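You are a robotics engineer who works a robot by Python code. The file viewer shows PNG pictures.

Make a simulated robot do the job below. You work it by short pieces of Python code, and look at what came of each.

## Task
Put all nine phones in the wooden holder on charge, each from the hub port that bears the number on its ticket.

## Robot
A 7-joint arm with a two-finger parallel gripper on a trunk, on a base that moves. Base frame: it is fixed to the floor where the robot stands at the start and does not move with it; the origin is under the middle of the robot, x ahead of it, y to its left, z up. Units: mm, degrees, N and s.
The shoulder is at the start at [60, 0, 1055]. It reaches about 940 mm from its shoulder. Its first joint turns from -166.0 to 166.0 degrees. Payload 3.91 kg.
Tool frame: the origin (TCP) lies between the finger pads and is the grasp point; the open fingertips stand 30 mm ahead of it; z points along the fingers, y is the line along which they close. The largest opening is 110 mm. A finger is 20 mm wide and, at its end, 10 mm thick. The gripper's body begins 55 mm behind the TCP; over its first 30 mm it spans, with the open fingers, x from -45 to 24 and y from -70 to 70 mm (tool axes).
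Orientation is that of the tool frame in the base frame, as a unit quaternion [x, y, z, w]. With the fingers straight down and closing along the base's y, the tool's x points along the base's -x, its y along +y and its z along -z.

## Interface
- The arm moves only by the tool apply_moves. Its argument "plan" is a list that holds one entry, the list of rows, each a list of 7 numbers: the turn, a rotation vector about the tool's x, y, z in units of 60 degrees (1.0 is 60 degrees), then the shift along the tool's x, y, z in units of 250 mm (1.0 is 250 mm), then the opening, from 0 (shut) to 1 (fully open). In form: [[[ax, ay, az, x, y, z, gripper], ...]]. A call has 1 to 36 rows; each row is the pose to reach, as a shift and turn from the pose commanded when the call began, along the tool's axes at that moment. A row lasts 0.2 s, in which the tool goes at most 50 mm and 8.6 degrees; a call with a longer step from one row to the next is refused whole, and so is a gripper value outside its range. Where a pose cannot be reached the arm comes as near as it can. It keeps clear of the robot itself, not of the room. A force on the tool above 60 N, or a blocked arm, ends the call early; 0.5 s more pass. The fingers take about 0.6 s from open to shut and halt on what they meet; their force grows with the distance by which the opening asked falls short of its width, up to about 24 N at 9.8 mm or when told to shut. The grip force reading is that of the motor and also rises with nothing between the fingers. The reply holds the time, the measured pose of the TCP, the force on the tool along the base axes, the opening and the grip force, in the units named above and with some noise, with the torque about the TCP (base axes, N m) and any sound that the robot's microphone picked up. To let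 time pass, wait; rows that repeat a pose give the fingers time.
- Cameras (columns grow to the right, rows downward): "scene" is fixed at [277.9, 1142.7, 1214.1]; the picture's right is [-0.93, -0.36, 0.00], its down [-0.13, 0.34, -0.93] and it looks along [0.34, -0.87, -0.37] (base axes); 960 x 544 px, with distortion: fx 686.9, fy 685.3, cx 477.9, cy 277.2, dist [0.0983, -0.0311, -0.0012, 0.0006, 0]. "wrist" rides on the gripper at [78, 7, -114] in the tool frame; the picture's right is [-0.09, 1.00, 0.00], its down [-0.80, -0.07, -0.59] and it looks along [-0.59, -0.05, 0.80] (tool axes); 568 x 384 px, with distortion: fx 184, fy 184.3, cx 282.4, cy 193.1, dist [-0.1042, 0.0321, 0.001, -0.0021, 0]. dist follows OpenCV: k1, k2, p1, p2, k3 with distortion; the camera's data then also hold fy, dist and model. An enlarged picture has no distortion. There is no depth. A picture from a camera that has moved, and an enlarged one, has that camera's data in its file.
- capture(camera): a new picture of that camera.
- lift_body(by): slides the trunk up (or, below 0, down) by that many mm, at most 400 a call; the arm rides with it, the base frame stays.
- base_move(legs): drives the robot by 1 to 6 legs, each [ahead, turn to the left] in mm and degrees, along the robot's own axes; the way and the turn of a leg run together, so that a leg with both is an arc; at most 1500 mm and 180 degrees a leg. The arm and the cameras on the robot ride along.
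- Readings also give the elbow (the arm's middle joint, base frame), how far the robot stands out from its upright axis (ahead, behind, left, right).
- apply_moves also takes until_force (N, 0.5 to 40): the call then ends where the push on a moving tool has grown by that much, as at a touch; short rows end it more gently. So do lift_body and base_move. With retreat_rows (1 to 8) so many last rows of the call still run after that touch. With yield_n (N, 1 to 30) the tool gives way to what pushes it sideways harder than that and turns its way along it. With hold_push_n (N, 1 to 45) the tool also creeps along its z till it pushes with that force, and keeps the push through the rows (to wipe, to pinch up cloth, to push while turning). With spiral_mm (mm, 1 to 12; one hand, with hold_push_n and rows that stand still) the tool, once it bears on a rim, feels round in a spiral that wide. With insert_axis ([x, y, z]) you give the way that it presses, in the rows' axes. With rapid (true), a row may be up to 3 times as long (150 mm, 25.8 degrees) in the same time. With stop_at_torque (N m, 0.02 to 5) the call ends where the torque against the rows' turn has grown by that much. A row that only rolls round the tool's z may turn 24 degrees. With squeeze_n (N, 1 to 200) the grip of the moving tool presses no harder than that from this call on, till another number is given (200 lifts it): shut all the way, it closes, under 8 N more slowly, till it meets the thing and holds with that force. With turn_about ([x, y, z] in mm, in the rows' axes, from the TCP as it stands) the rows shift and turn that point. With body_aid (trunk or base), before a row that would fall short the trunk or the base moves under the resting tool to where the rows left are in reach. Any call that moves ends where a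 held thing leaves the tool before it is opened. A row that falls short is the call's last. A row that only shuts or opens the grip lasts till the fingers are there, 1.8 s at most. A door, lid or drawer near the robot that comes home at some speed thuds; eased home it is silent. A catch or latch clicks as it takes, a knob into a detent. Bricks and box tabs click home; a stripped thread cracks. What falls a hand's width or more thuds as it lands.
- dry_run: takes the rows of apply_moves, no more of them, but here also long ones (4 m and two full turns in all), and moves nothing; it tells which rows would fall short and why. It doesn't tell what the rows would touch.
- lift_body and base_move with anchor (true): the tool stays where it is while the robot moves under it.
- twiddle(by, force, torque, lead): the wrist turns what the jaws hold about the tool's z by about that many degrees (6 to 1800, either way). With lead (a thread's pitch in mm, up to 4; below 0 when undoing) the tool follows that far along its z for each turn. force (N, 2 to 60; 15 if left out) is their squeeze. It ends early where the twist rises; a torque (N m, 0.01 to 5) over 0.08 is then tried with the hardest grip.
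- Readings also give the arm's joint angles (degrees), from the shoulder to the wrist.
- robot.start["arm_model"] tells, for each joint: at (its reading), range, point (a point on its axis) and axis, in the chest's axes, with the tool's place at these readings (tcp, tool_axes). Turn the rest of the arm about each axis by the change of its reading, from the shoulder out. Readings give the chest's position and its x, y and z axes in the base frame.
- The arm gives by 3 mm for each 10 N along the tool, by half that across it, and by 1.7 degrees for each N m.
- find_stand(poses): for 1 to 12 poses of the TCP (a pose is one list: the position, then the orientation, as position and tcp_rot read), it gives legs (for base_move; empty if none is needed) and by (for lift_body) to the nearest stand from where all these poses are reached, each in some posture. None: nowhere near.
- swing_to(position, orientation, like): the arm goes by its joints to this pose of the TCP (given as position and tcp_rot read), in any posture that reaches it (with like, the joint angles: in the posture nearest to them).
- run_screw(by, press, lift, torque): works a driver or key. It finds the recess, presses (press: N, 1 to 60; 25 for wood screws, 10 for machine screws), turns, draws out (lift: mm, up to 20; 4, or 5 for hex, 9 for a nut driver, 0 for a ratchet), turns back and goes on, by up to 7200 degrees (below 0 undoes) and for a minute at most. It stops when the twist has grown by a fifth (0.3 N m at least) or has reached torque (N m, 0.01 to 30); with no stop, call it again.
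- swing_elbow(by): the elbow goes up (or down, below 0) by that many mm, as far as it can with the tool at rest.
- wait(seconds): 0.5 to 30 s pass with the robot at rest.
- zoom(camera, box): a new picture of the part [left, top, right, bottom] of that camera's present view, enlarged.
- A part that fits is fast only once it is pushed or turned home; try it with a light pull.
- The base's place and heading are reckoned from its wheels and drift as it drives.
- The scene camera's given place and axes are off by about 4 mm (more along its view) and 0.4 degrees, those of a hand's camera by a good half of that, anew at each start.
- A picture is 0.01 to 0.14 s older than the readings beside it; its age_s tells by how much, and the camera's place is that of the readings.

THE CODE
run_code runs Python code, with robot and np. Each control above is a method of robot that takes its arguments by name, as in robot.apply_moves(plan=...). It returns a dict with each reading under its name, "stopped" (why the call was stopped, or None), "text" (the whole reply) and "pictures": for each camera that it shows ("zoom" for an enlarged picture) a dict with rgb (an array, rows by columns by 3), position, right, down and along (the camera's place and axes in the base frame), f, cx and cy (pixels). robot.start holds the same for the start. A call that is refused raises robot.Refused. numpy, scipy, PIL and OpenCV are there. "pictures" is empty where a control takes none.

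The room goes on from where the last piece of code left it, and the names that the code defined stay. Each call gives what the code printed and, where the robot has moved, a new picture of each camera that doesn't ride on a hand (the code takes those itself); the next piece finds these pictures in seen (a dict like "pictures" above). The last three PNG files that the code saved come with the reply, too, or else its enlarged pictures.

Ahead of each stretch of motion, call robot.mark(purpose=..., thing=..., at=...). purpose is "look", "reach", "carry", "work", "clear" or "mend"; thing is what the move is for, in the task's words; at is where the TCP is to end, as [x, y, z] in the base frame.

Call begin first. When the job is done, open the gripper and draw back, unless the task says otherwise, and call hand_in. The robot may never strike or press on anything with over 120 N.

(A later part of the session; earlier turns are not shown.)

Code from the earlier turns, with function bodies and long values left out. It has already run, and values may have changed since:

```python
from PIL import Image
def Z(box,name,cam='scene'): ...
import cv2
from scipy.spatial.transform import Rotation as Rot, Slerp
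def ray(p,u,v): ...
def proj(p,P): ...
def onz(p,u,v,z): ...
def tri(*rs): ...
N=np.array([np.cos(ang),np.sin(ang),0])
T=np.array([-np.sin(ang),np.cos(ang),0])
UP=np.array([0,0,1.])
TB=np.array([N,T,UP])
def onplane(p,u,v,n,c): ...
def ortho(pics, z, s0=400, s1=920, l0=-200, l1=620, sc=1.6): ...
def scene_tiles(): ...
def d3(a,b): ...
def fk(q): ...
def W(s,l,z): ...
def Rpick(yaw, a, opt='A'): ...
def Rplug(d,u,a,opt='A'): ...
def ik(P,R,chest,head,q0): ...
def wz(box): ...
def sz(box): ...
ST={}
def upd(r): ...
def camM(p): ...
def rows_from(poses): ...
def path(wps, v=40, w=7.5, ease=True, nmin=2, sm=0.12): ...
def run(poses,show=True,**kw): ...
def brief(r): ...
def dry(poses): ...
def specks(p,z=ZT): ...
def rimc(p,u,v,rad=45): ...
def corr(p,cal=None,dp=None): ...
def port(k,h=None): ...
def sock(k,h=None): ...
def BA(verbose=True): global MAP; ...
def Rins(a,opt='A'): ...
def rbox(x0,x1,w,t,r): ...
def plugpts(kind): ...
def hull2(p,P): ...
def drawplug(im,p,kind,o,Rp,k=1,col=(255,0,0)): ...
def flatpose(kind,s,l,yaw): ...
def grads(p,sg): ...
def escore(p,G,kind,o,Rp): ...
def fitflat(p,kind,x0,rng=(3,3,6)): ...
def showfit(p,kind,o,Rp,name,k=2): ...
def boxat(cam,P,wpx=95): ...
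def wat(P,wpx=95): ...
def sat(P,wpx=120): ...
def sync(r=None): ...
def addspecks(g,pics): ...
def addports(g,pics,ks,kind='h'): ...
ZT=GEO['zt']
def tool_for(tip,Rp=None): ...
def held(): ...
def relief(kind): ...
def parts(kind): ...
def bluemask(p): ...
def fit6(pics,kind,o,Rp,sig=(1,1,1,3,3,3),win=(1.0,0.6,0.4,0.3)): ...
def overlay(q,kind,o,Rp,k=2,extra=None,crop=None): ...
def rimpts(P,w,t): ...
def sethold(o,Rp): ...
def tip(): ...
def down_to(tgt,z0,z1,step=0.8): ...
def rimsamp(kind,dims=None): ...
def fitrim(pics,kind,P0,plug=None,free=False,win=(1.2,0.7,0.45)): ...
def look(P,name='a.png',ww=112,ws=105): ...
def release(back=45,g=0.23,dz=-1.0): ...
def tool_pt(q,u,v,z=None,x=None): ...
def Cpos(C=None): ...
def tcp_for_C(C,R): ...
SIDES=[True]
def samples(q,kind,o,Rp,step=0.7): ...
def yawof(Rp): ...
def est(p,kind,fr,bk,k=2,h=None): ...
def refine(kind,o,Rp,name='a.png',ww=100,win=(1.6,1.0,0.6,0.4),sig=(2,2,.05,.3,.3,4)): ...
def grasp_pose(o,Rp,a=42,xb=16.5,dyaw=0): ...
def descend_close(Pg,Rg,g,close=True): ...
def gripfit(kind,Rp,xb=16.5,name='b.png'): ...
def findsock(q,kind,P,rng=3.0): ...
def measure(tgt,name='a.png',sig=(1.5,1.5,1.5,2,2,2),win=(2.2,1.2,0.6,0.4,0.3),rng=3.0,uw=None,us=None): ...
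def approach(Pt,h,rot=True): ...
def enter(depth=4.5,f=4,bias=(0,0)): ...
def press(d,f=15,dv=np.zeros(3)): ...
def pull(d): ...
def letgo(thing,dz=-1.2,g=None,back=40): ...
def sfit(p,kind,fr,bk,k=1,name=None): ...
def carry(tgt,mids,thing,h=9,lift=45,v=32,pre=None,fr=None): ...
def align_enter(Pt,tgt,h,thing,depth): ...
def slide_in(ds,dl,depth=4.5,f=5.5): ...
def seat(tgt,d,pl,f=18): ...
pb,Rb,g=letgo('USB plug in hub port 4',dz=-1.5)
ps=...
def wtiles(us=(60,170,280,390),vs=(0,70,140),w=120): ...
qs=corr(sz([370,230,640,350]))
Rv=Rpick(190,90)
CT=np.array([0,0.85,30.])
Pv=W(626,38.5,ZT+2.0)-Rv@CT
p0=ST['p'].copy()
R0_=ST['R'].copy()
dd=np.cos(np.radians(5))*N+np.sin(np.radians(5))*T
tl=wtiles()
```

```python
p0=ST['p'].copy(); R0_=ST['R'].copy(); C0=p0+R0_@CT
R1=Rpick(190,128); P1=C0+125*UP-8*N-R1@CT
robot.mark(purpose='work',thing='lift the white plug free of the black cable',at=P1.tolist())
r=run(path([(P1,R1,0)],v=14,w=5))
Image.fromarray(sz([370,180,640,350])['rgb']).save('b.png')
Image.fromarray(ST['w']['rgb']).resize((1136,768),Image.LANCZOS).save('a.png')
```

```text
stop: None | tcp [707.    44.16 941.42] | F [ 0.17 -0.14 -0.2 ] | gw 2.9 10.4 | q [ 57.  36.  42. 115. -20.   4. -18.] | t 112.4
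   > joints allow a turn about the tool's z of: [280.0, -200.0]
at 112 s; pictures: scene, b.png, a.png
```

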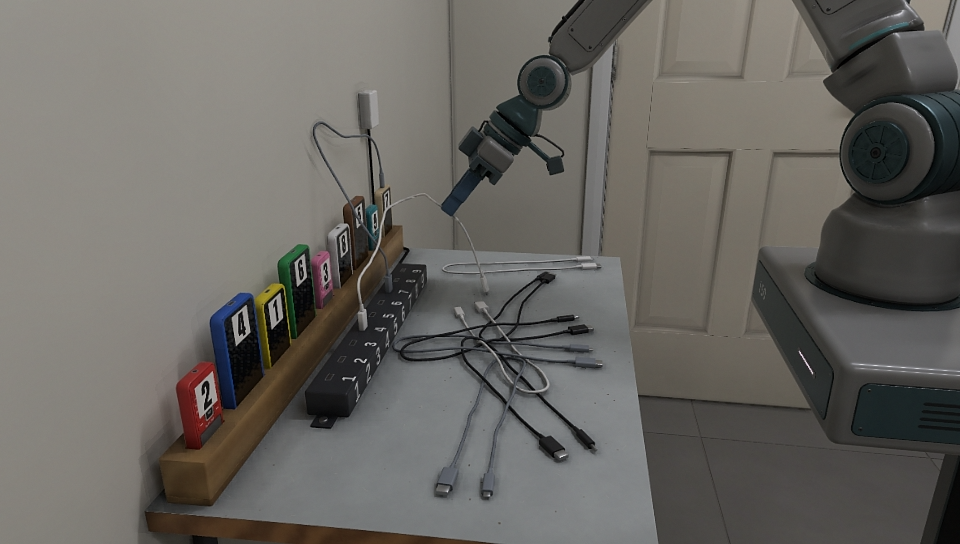

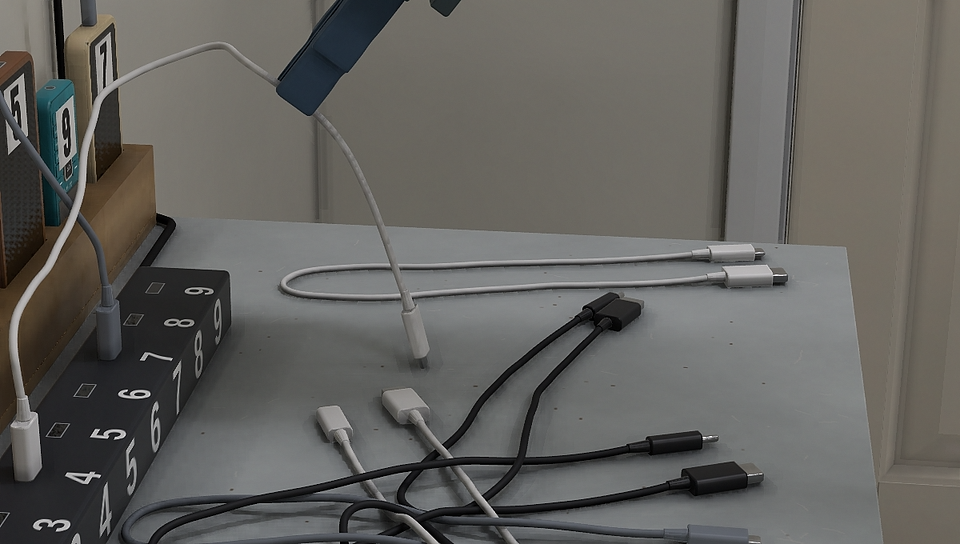

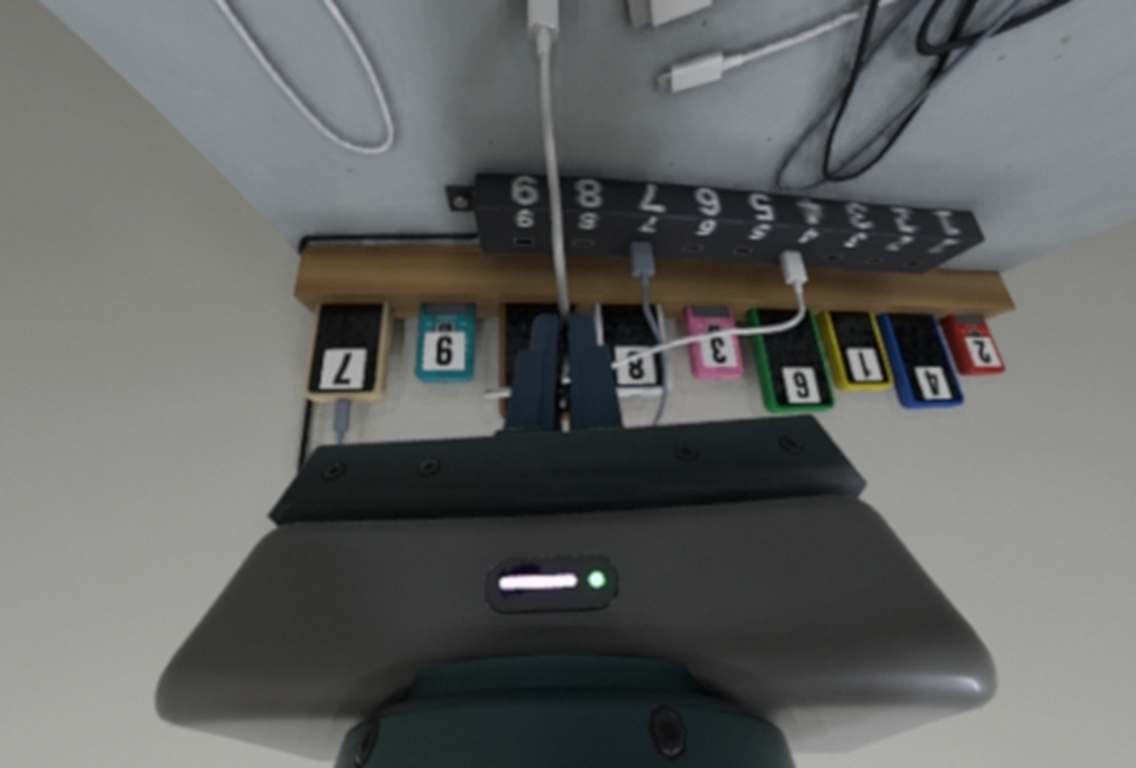

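```python
Ra=Rpick(188,68); Rv=Rpick(188,88)
robot.mark(purpose='carry',thing='white small plug back onto the table, on top',at=(W(632,40,ZT+7)-Rv@CT).tolist())
r=run(path([(W(690,44,ZT+135)-Rpick(189,95)@CT,Rpick(189,95),0),(W(618,38,ZT+88)-Ra@CT,Ra,0),(W(622,38,ZT+40)-Ra@CT,Ra,0),(W(632,40,ZT+7)-Rv@CT,Rv,0)],v=18,w=6))
Image.fromarray(sz([370,200,640,350])['rgb']).save('b.png')
q=sat(W(490,20,ZT),110); Image.fromarray(q['rgb']).save('a.png')
```

```text
stop: None | tcp [633.98  40.67 817.54] | F [ 0.37 -0.19  1.6 ] | gw 2.9 10.9 | q [ 37.  46.  24. 106. -32.  36.  -2.] | t 116.4
   > joints allow a turn about the tool's z of: [250.0, -200.0]
at 117 s; pictures: scene, b.png, a.png
```

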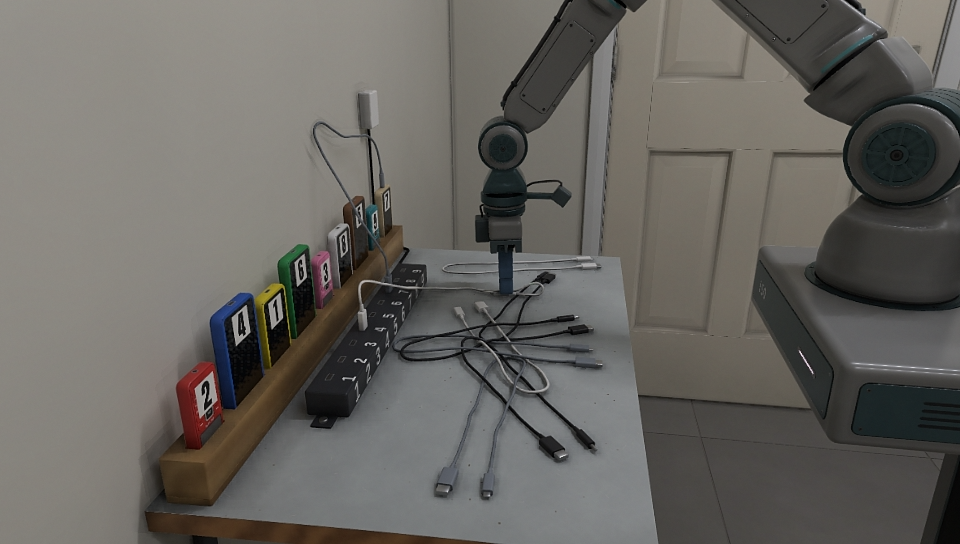

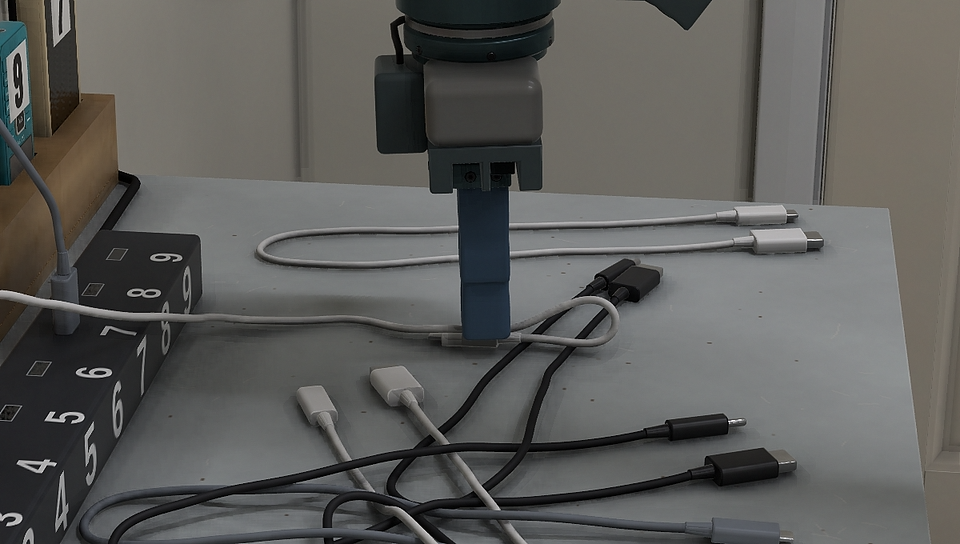

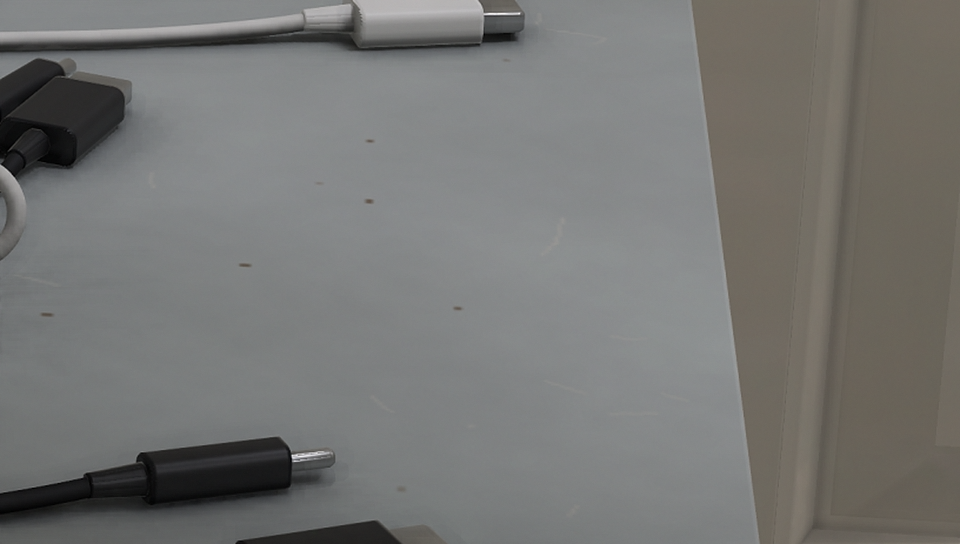

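```python
Ra=Rpick(188,62)
robot.mark(purpose='mend',thing='white small plug, unfold its lead',at=(W(600,52,ZT+150)-Ra@CT).tolist())
r=run(path([(W(640,44,ZT+70)-Rv@CT,Rv,0),(W(630,50,ZT+145)-Rpick(188,72)@CT,Rpick(188,72),0),(W(605,52,ZT+150)-Ra@CT,Ra,0)],v=20,w=6))
qs=sz([370,170,640,350]); Image.fromarray(qs['rgb']).save('b.png')
Image.fromarray(ST['w']['rgb']).resize((1136,768),Image.LANCZOS).save('a.png')
```

```text
stop: None | tcp [619.53  52.94 955.27] | F [-1.03 -0.89  0.2 ] | gw 2.9 10.0 | q [ 32.  41.  27.  91. -25.  81.  -5.] | t 119.2
   > joints allow a turn about the tool's z of: [250.0, -200.0]
at 119 s; pictures: scene, b.png, a.png
```

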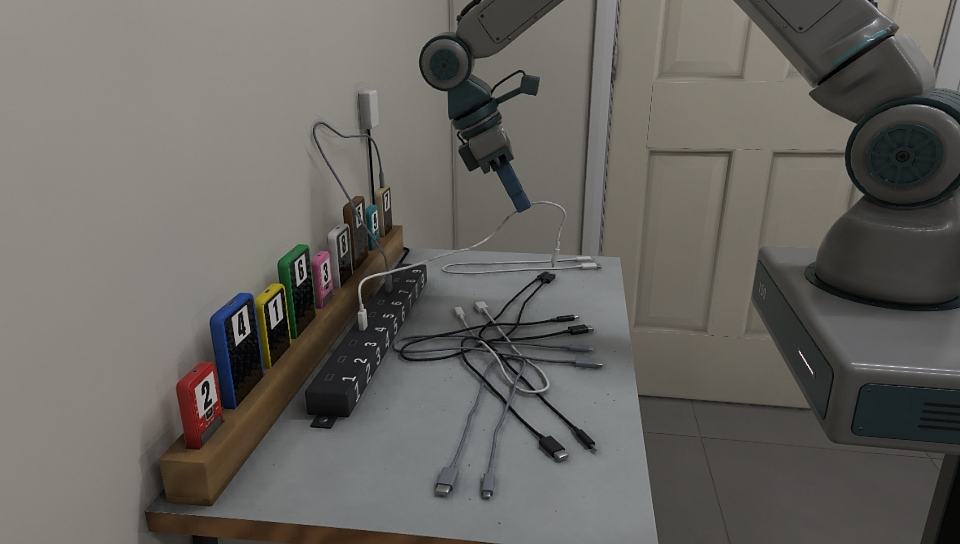

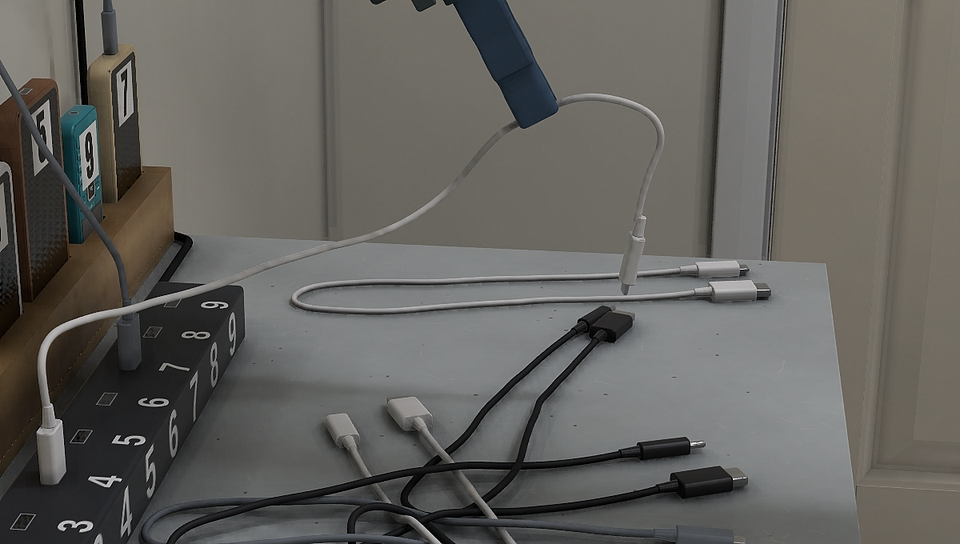

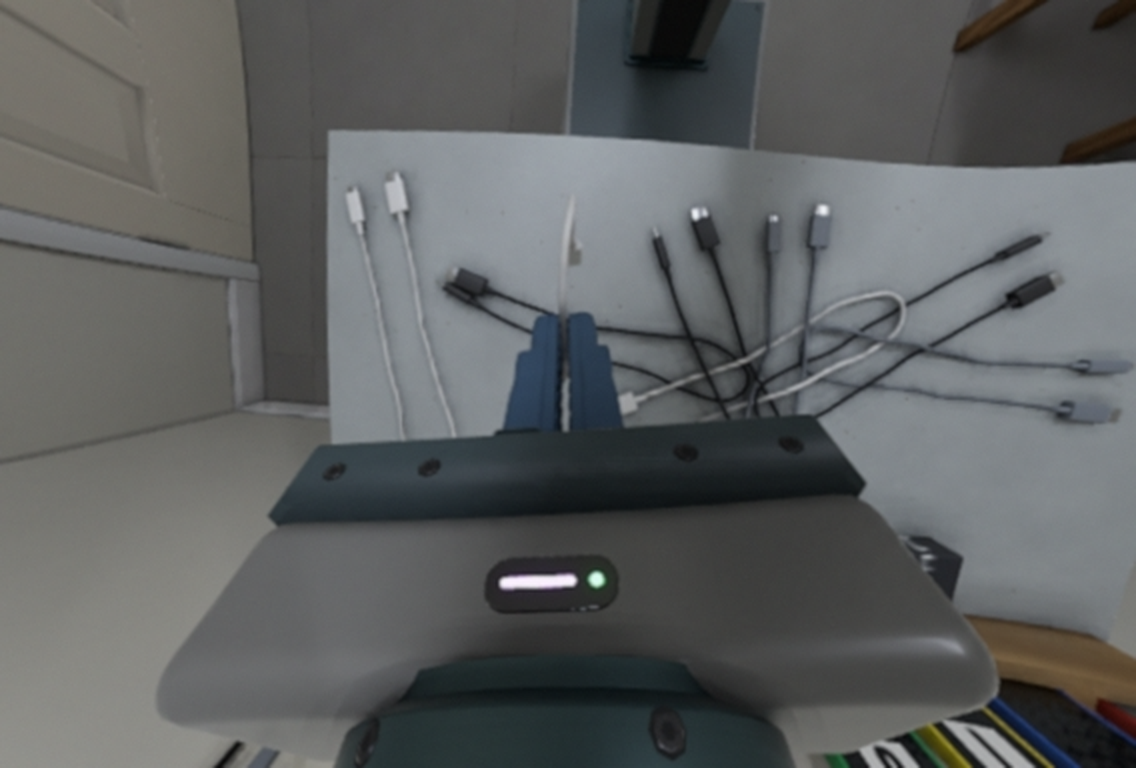

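```python
wv=corr(ST['w']); P,e=tri(ray(corr(qs),624,294),ray(wv,577/2,262/2)); print('tip',TB@P,e,'grasp',TB@(ST['p']+ST['R']@CT))
tp=TB@P; c=TB@(ST['p']+ST['R']@CT); dz=tp[2]-ZT; ds=535-tp[0]
wp=[(c[0]+ds,50,c[2]-dz+10,55),(c[0]+ds+4,50,c[2]-dz-3,55),(c[0]+ds+22,49,c[2]-dz-14,57),(635,48,ZT+58,62),(665,47,ZT+26,72),(682,46,ZT+7,84)]
print(np.array(wp))
robot.mark(purpose='mend',thing='white small plug, lay it flat',at=(W(682,46,ZT+7)-Rpick(188,84)@CT).tolist())
r=run(path([(W(*w[:3])-Rpick(188,w[3])@CT,Rpick(188,w[3]),0) for w in wp],v=12,w=5))
qs=sz([420,235,620,340]); Image.fromarray(qs['rgb']).save('b.png')
Image.fromarray(ST['w']['rgb']).resize((1136,768),Image.LANCZOS).save('a.png')
```

```text
tip [559.44  52.94 837.64] [0.82, 0.82] grasp [605.52  51.82 928.76]
[[581.08  50.   881.13  55.  ]
 [585.08  50.   868.13  55.  ]
 [603.08  49.   857.13  57.  ]
 [635.    48.   838.02  62.  ]
 [665.    47.   806.02  72.  ]
 [682.    46.   787.02  84.  ]]
stop: None | tcp [684.32  46.29 817.11] | F [ 0.34 -0.29 -0.8 ] | gw 2.9 10.6 | q [ 34.  53.  26.  92. -31.  49.  -2.] | t 123.2
   > joints allow a turn about the tool's z of: [240.0, -190.0]
at 123 s; pictures: scene, b.png, a.png
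```

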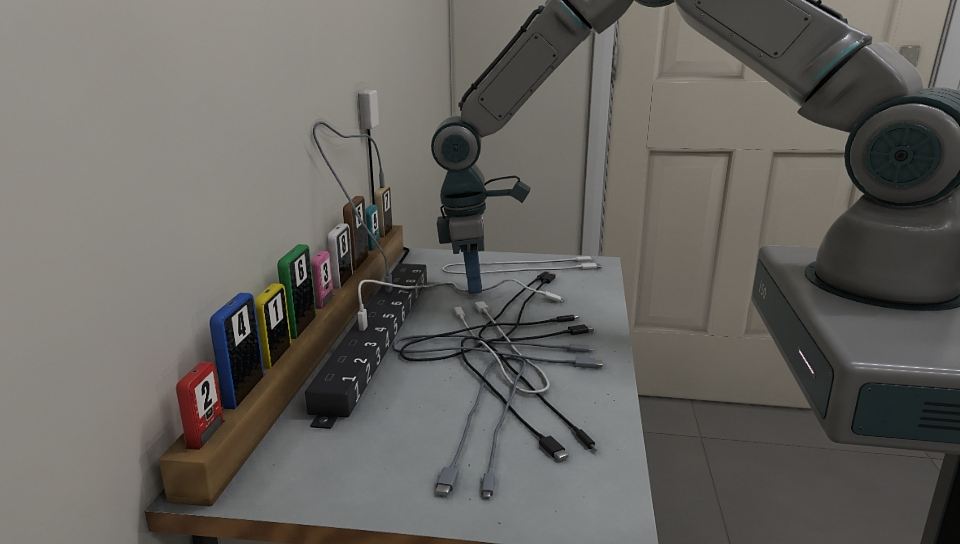

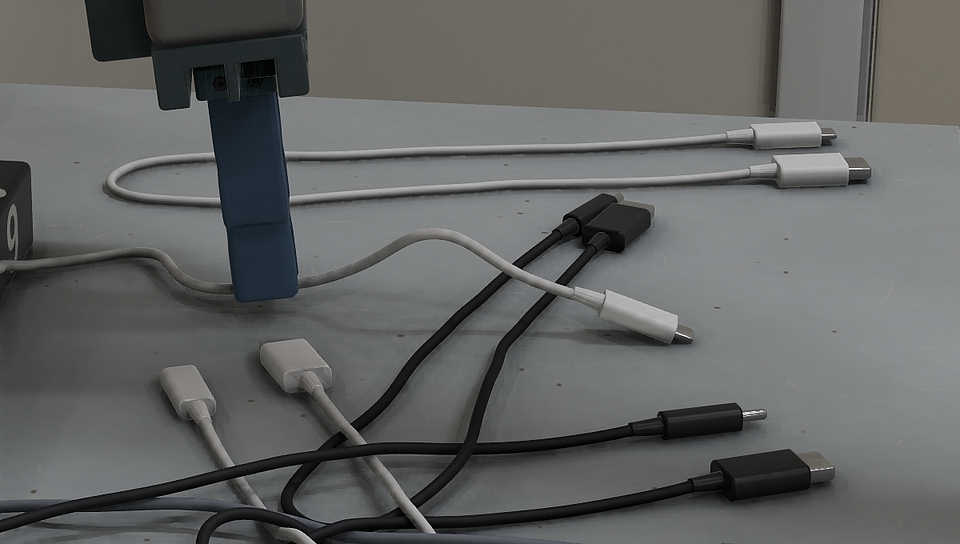

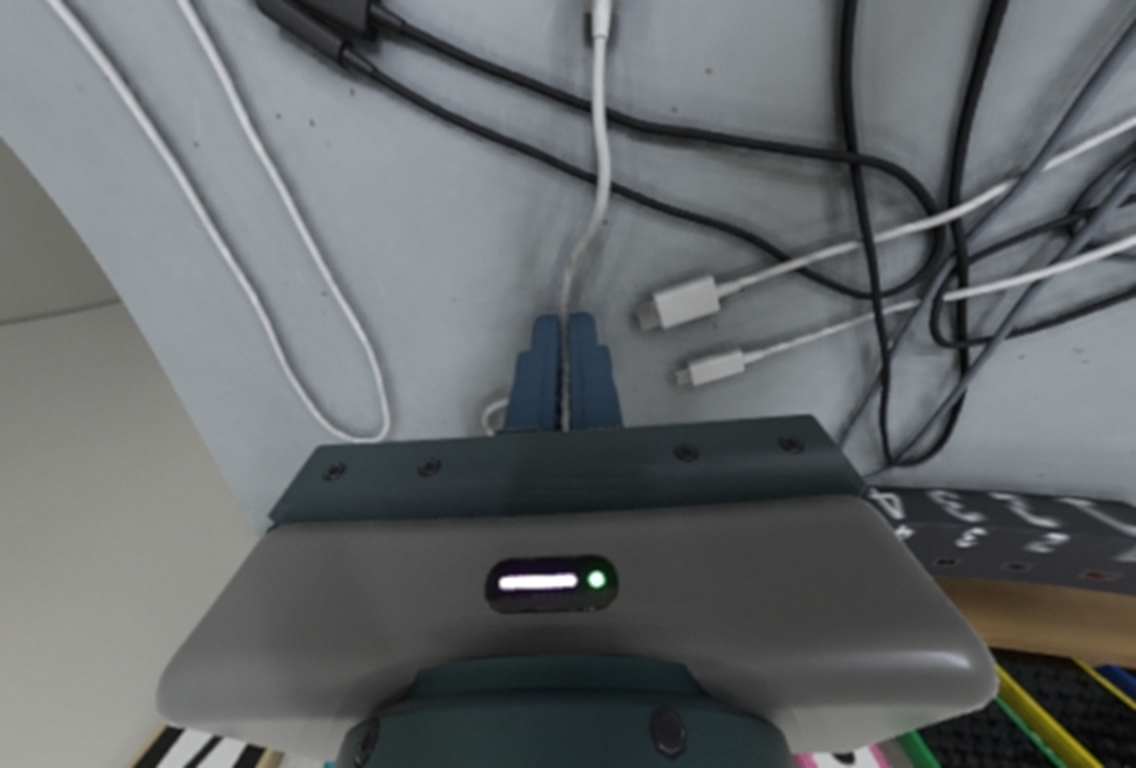

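```python
p0=ST['p'].copy(); R0_=ST['R'].copy()
robot.mark(purpose='reach',thing='small plug of the white cable for phone 4',at=W(580,45,812).tolist())
Rg=Rpick(180,55); Pg=tcp_for_C(W(570,45,ZT+45),Rg)
r=run([(p0,R0_,.2)]*2+path([(p0+55*UP-5*N,R0_,.2),(W(630,45,ZT+100),Rpick(183,68),.22),(Pg,Rg,.24)],v=25)[0:],squeeze_n=200) if not ST.update(g=.2) else None
def two(P,ww=120,ws=110,name='a.png'):
    a=wat(P,ww); b=sat(P,ws); A_=cv2.resize(a['rgb'],None,fx=1.5,fy=1.5,interpolation=cv2.INTER_CUBIC)
    im=np.zeros((max(A_.shape[0],544),A_.shape[1]+700,3),np.uint8); im[:A_.shape[0],:A_.shape[1]]=A_; im[:544,A_.shape[1]:]=b['rgb'][:,130:830]
    Image.fromarray(np.clip(255*(im/255.)**0.8,0,255).astype(np.uint8)).save(name); ST['two']=(a,b,A_.shape[1]); return a,b
two(W(560,45,ZT+5));
```

```text
stop: None | tcp [579.91  44.26 855.11] | F [-0.26 -0.25 -0.5 ] | gw 26.0 0.0 | q [ 33.  51.  23.  94. -25.  75.   2.] | t 126.3
   > joints allow a turn about the tool's z of: [240.0, -200.0]
at 126 s; pictures: scene, a.png
```

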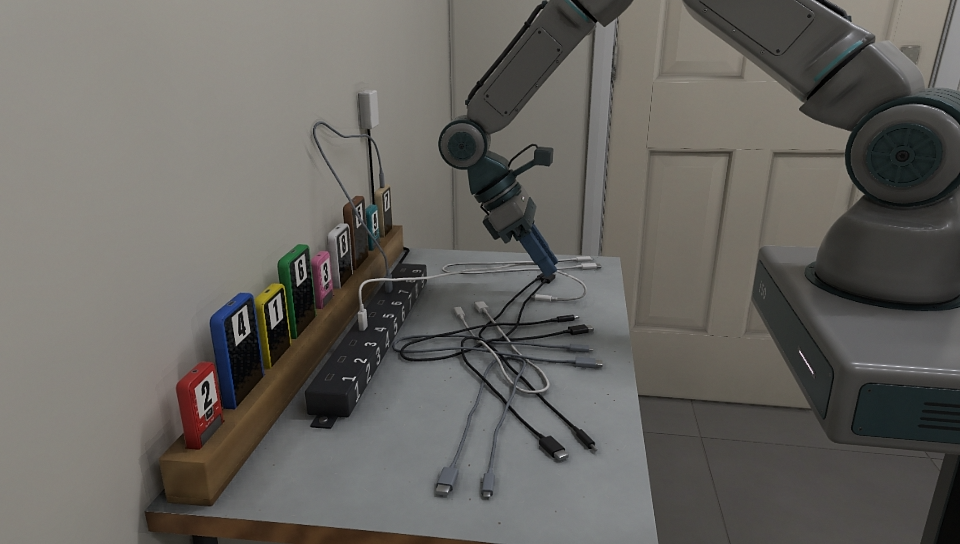

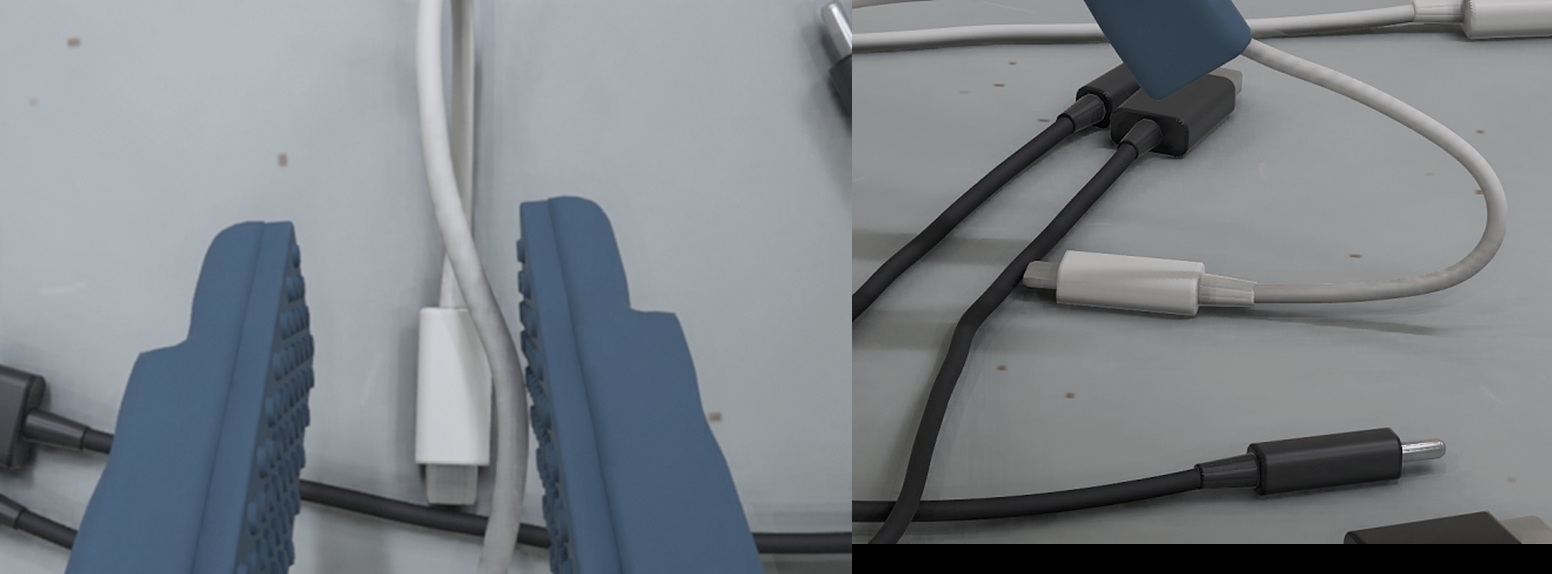

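```python
a,b,w_=ST['two']
o,Rp=est(a,'W',(452,464),(452,312),1.5); SIDES[0]=True
o,Rp,x6,n=fit6([corr(a),corr(b)],'W',o,Rp,(2,2,1,5,5,4),(1.5,1,.6,.4)); print(TB@o,yawof(Rp),x6,n)
def ov2(a,b,kind,o,Rp,name='a.png'): Image.fromarray(np.hstack([overlay(corr(q),kind,o,Rp,2,None,(700,760,12)) for q in (a,b)])).save(name)
ov2(a,b,'W',o,Rp)
Pg,Rg=grasp_pose(o,Rp,44)
for sg in (1,-1):
    mids=[(tcp_for_C(W(565,45,ZT+85),Rpick(180+sg*60,75)),Rpick(180+sg*60,75),.24),(tcp_for_C(W(565,45,ZT+90),Rpick(180+sg*125,65)),Rpick(180+sg*125,65),.24)]
    ps=path([(ST['p']+30*UP,ST['R'],.24)]+mids+[(Pg+75*UP,Rg,.24),(Pg+20*UP,Rg,.24)],w=8.2); print(len(ps)); dry(ps)
for q0 in ([20,40,0,110,0,-30,170.],[20,40,0,110,0,-30,-170.],[20,40,0,110,150,30,0.],[20,40,0,110,-150,30,0.]): print(ik(Pg,Rg,ST['chest'],12.7,np.array(q0)))
```

```text
[588.05  47.32 783.98] -6.357470571242884 [ 0.01 -0.04  0.68  0.27 -0.25 -2.01] [134, 134]
26
every row is in reach
28
would fall short: row 26, 27 (row 26: joint 4 at its end (1 is at the shoulder); short by 2.0 mm and 34.0 degrees; another posture of the arm reaches the last pose; with body_aid the robot looks for a place from which the rows are in reach)
(array([ 33.65,  44.39,   4.5 , 144.18, -19.01, -52.74, 172.  ]), np.float64(0.00019996319412116787))
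(array([  14.82,   45.59,  -14.68,  144.18,  -25.  ,  -58.1 , -172.  ]), np.float64(0.0006574968766604154))
(array([ 29.12,  44.27,  -0.09, 144.18, 159.38,  53.87,  -4.05]), np.float64(2.0126595206976845e-05))
(array([  85.17,   73.1 ,   57.52,  144.18, -164.  ,   51.  ,  -79.78]), np.float64(0.0027351853697159126))
at 126 s; pictures: scene, a.png
```

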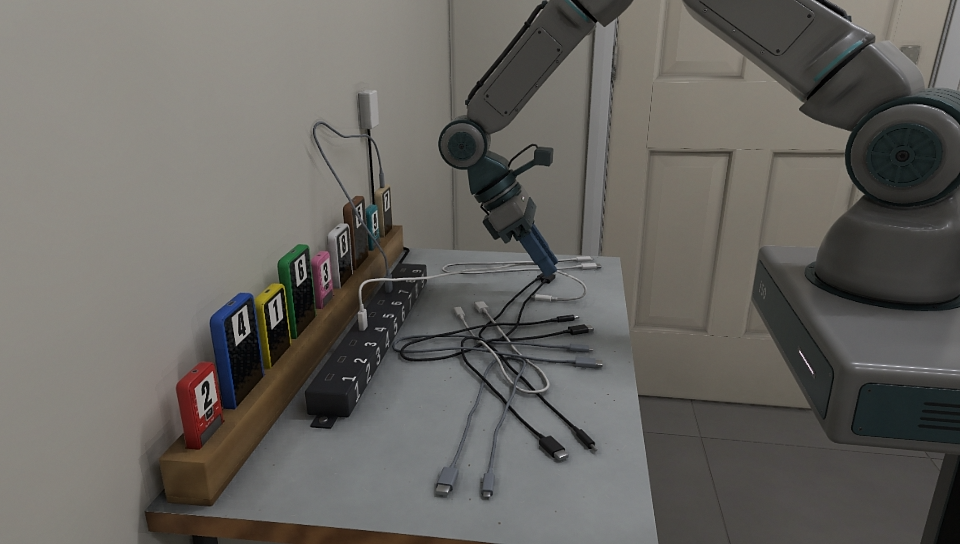

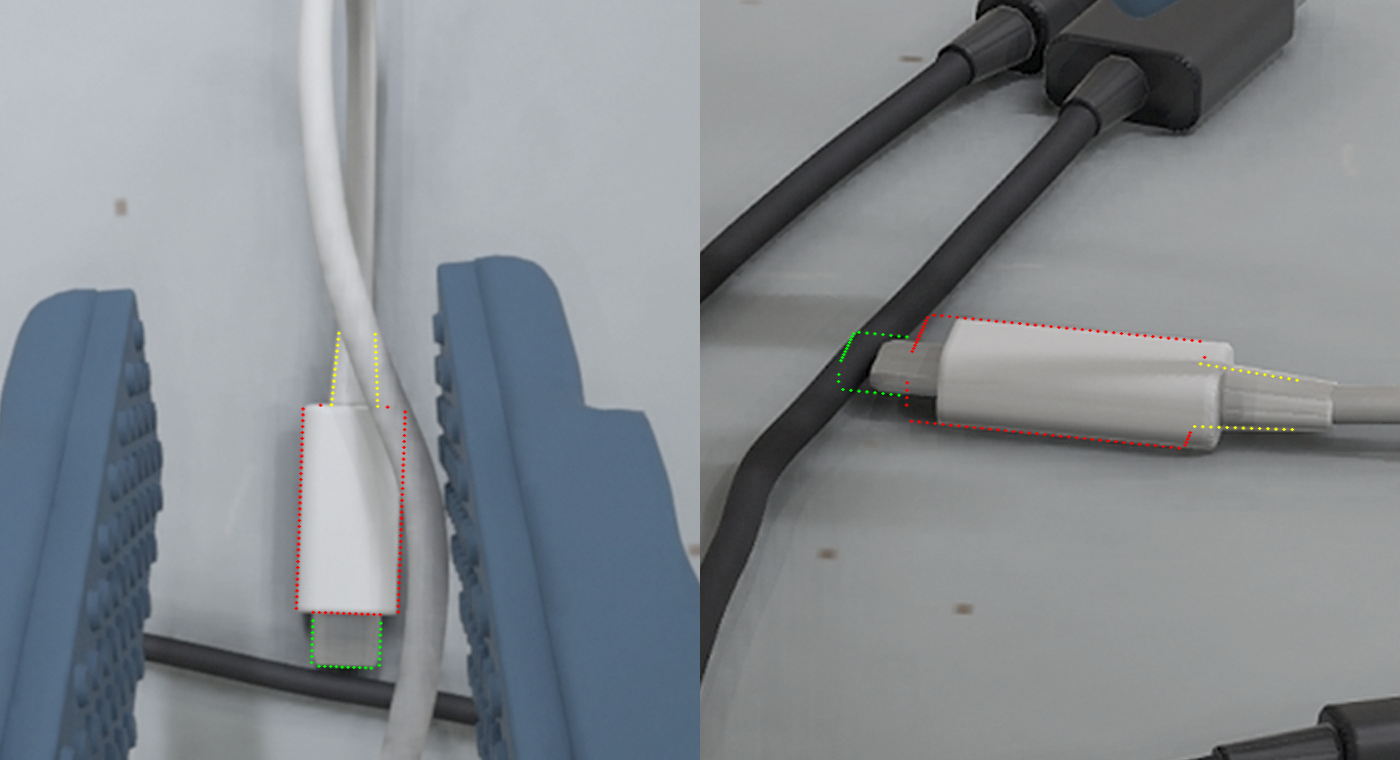

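```python
o=o-1.5*N; Pg,Rg=grasp_pose(o,Rp,44); sg=1
mids=[(tcp_for_C(W(565,45,ZT+85),Rpick(180+sg*60,75)),Rpick(180+sg*60,75),.24),(tcp_for_C(W(565,45,ZT+90),Rpick(180+sg*125,65)),Rpick(180+sg*125,65),.24)]
ps=path([(ST['p']+30*UP,ST['R'],.24)]+mids+[(Pg+78*UP,Rg,.28),(Pg+62*UP,Rg,.28)],w=8.2)
robot.mark(purpose='reach',thing='small plug of the white cable for phone 4',at=Pg.tolist())
r=run(ps); two(W(570,48,ZT+15),140,130);
```

```text
stop: None | tcp [557.41  49.31 889.67] | F [ 0.57 -1.06  0.2 ] | gw 30.1 0.1 | q [  68.   35.   48.  147. -159.   36.  -41.] | t 131.4
   > out of reach, approached as far as the arm can: row 23 (row 23: joint 4 at its end (1 is at the shoulder); short by 2.0 mm and 4.0 degrees)
   > joints allow a turn about the tool's z of: [290.0, -130.0]
at 131 s; pictures: scene, a.png
```

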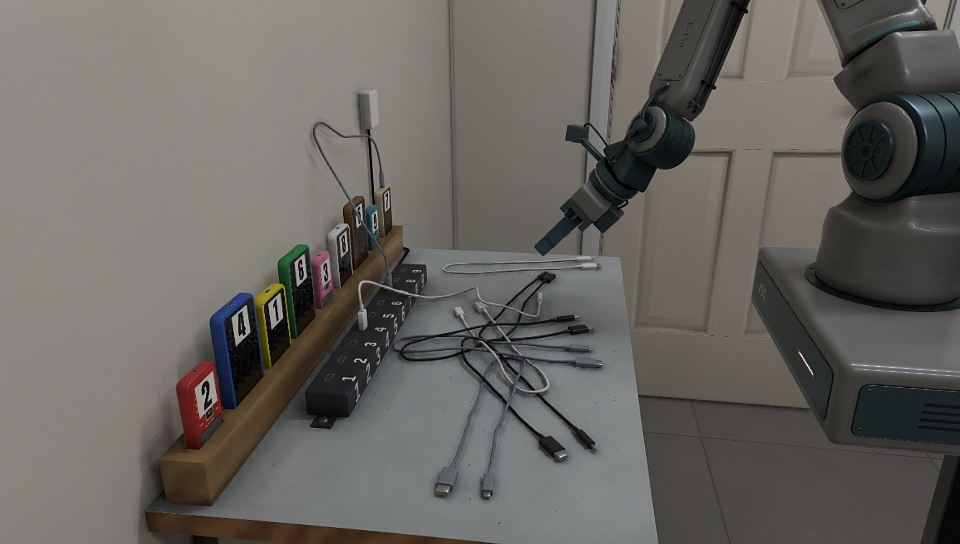

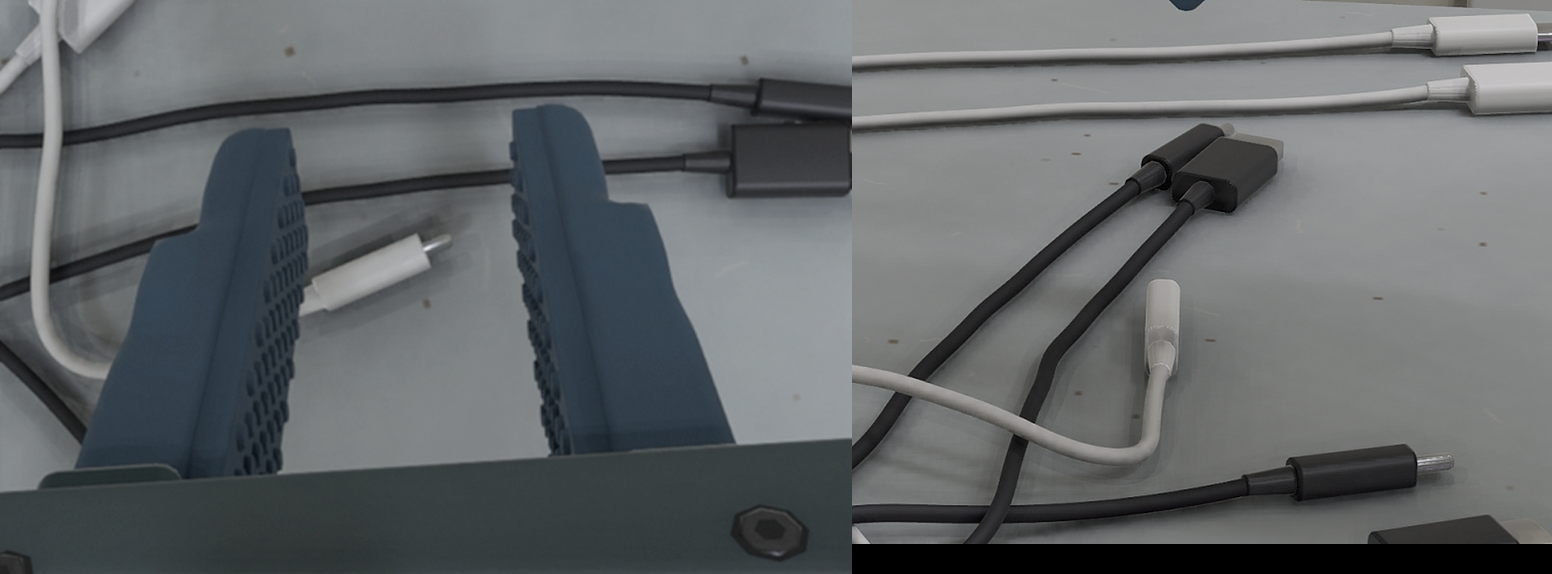

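```python
a,b,w_=ST['two']; qa,qb=corr(a),corr(b)
f_=TB@onz(qa,420/1.5,250/1.5,ZT+11); k_=TB@onz(qa,318/1.5,292/1.5,ZT+11); print(f_,k_)
print(TB@onz(qb,1164-w_+130,284,ZT+12),TB@onz(qb,1161-w_+130,328,ZT+12))
yw=np.degrees(np.arctan2(f_[1]-k_[1],f_[0]-k_[0])); print(yw)
Rg=Rpick(yw,88); cen=W(*(f_[:2]+k_[:2])/2,ZT+5.5); Pg=cen-Rg@CT
robot.mark(purpose='mend',thing='white small plug standing on its edge',at=Pg.tolist())
ps=path([(Pg+60*UP,Rg,.16),(Pg+22*UP,Rg,.16)],w=8); dry(ps); r=run(ps); two(cen,110,110);
```

```text
[578.96  45.83 791.02] [578.3   69.94 791.02]
[578.19  48.48 792.02] [577.5   71.85 792.02]
-88.42158943363734
every row is in reach
stop: None | tcp [579.32  59.65 836.55] | F [-0.7   0.06 -0.8 ] | gw 18.0 0.0 | q [ 51.  43.  40. 120. -52.  36. -66.] | t 134.5
   > joints allow a turn about the tool's z of: [340.0, -120.0]
at 135 s; pictures: scene, a.png
```

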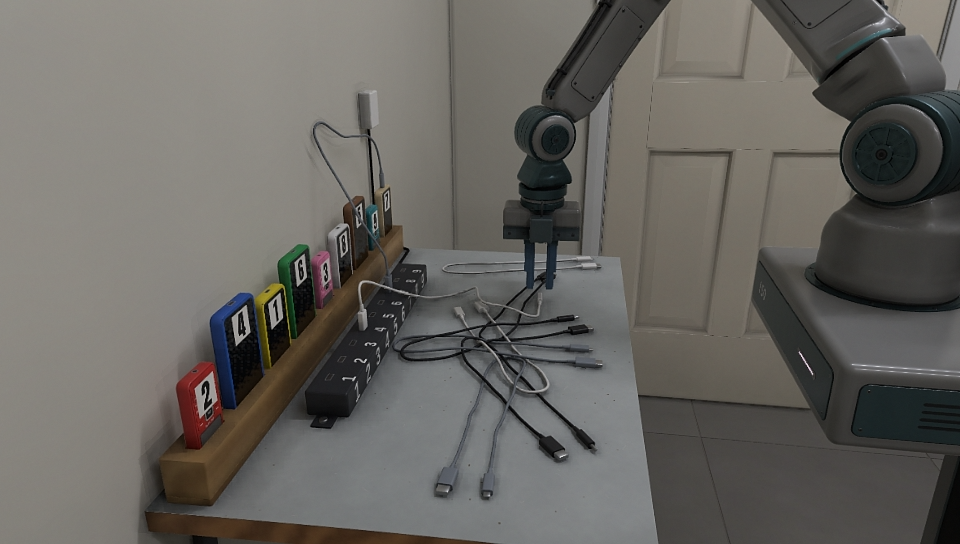

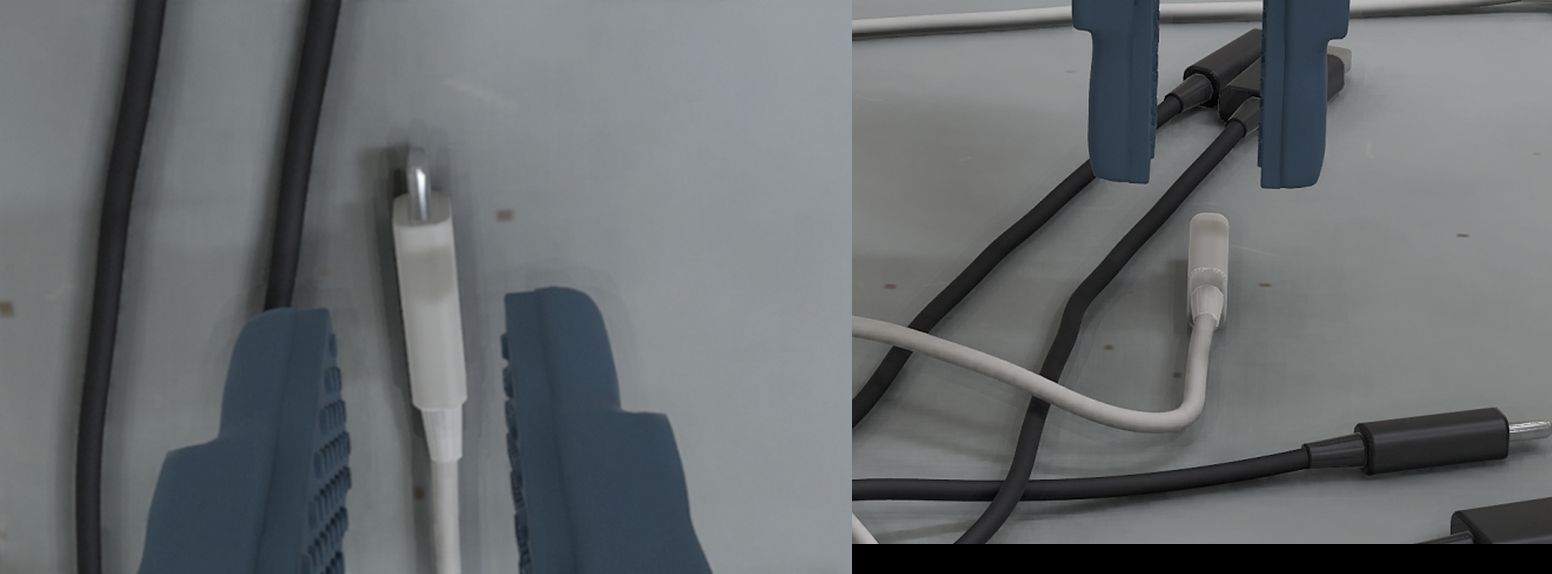

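```python
def Rroll(yaw,a,roll):
    d=np.cos(np.radians(yaw))*N+np.sin(np.radians(yaw))*T
    return Rot.from_rotvec(np.radians(roll)*d).as_matrix()@Rpick(yaw,a)
print('hand dir after roll',TB@(-Rroll(185,88,45)[:,2]),TB@(-Rroll(185,88,-45)[:,2]))
sgn=45 if (-Rroll(185,88,45)[:,2])@T<0 else -45
r=run(path([(Pg+6*UP,Rg,.14),(Pg,Rg,.14)],v=8)); p0=ST['p'].copy(); r=run([(p0,ST['R'],0)]*2,squeeze_n=14)
def wpc(s,l,z,R,g=0): return (W(s,l,z)-R@CT,R,g)
if 4.5<ST['gw']<7.5:
    ps=path([wpc(575,57,ZT+25,Rg),wpc(535,45,ZT+28,Rpick(-135,88)),wpc(488,12,ZT+24,Rpick(165,88)),wpc(482,2,ZT+22,Rroll(172,88,sgn*.5)),wpc(490,20,ZT+17,Rroll(188,88,sgn))],v=20,w=7); dry(ps)
    robot.mark(purpose='mend',thing='white small plug, lay it flat',at=wpc(490,20,ZT+10,Rroll(188,88,sgn))[0].tolist())
    r=run(ps); p0=ST['p'].copy()
    r=run([(p0-z*UP,ST['R'],0) for z in (2.5,4.5,6,7)],until_force=2.5)
Image.fromarray(sz([400,215,660,350])['rgb']).save('b.png')
```

```text
hand dir after roll [-0.03  0.71  0.71] [ 0.1  -0.7   0.71]
stop: None | tcp [579.11  56.61 814.04] | F [ 0.26  0.25 -0.4 ] | gw 15.7 0.1 | q [ 49.  45.  37. 119. -55.  34. -64.] | t 135.8
   > joints allow a turn about the tool's z of: [340.0, -120.0]
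stop: None | tcp [579.66  56.65 814.7 ] | F [ 0.15 -0.24  0.1 ] | gw 5.9 23.0 | q [ 49.  46.  38. 119. -56.  34. -62.] | t 137.0
   > mean force: [-0.15, -0.03, 0.1]
   > joints allow a turn about the tool's z of: [340.0, -120.0]
every row is in reach
stop: None | tcp [494.4    0.14 818.96] | F [0.35 1.05 0.1 ] | gw 6.6 15.7 | q [ 76.  62.  43. 105. -12.  62. -39.] | t 142.5
   > joints allow a turn about the tool's z of: [280.0, -180.0]
stop: None | tcp [495.42   0.85 810.9 ] | F [0.65 0.16 0.2 ] | gw 6.6 14.6 | q [ 76.  62.  43. 105. -12.  61. -39.] | t 143.7
   > joints allow a turn about the tool's z of: [280.0, -180.0]
at 144 s; pictures: scene, b.png
```

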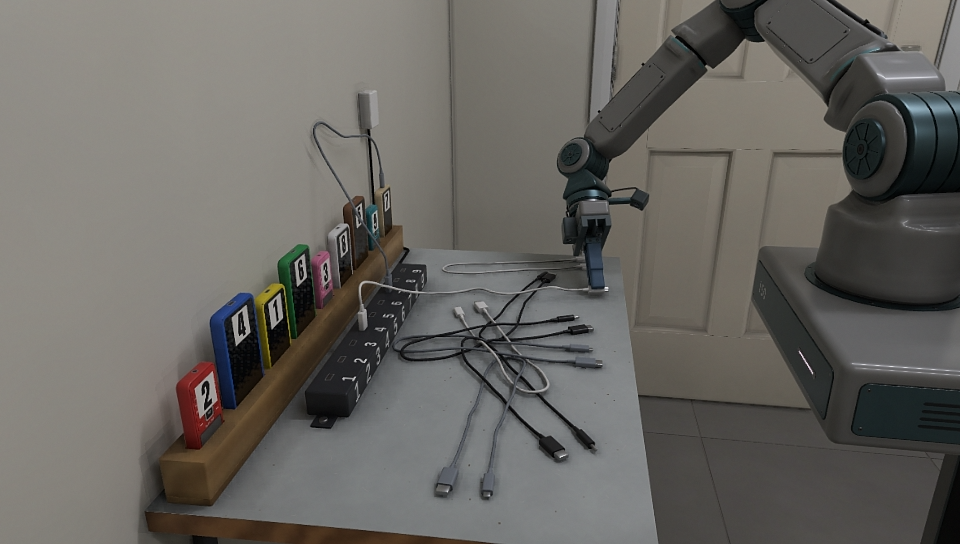

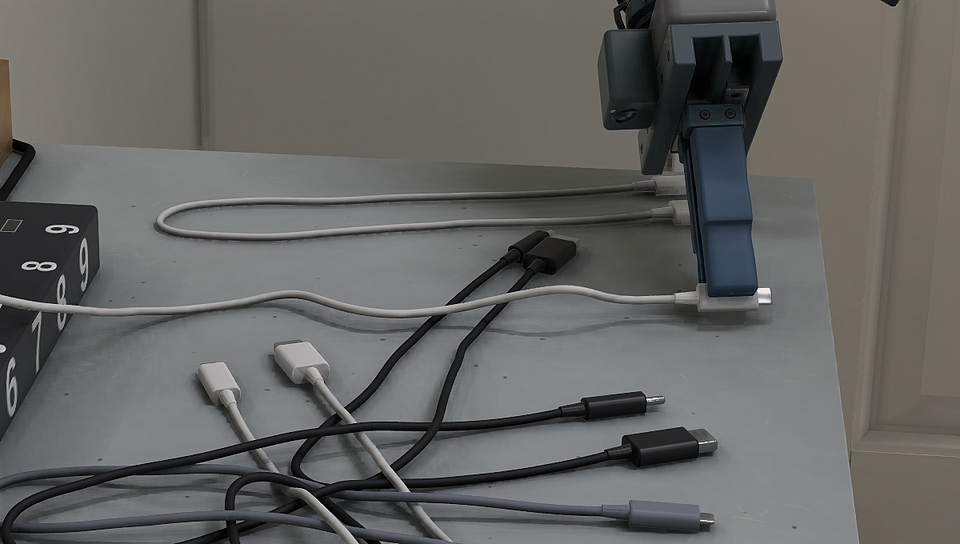

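```python
p0=ST['p'].copy(); R0_=ST['R'].copy(); z_=R0_[:,2]
Rg=Rpick(186,46); Pg=tcp_for_C(W(500,18,ZT+32),Rg)
robot.mark(purpose='reach',thing='small plug of the white cable for phone 4',at=(Pg-32*UP).tolist())
ST['g']=.11
ps=[(p0+1.5*UP,R0_,.11)]*2+[(p0-5*z_+1.5*UP,R0_,.11),(p0-14*z_+2*UP,R0_,.12)]
r=run(ps,squeeze_n=200,show=False)
r=run(path([(p0-32*z_+14*UP,R0_,.14),(Pg+15*UP,Rg,.22),(Pg,Rg,.22)],w=8)); two(W(490,18,ZT+4),120,110);
```

```text
stop: None | tcp [513.02  19.18 839.58] | F [ 0.6   0.37 -0.4 ] | gw 24.2 0.0 | q [ 38.  52.  25. 102. -34.  78.   2.] | t 148.0
   > joints allow a turn about the tool's z of: [260.0, -200.0]
at 148 s; pictures: scene, a.png
```

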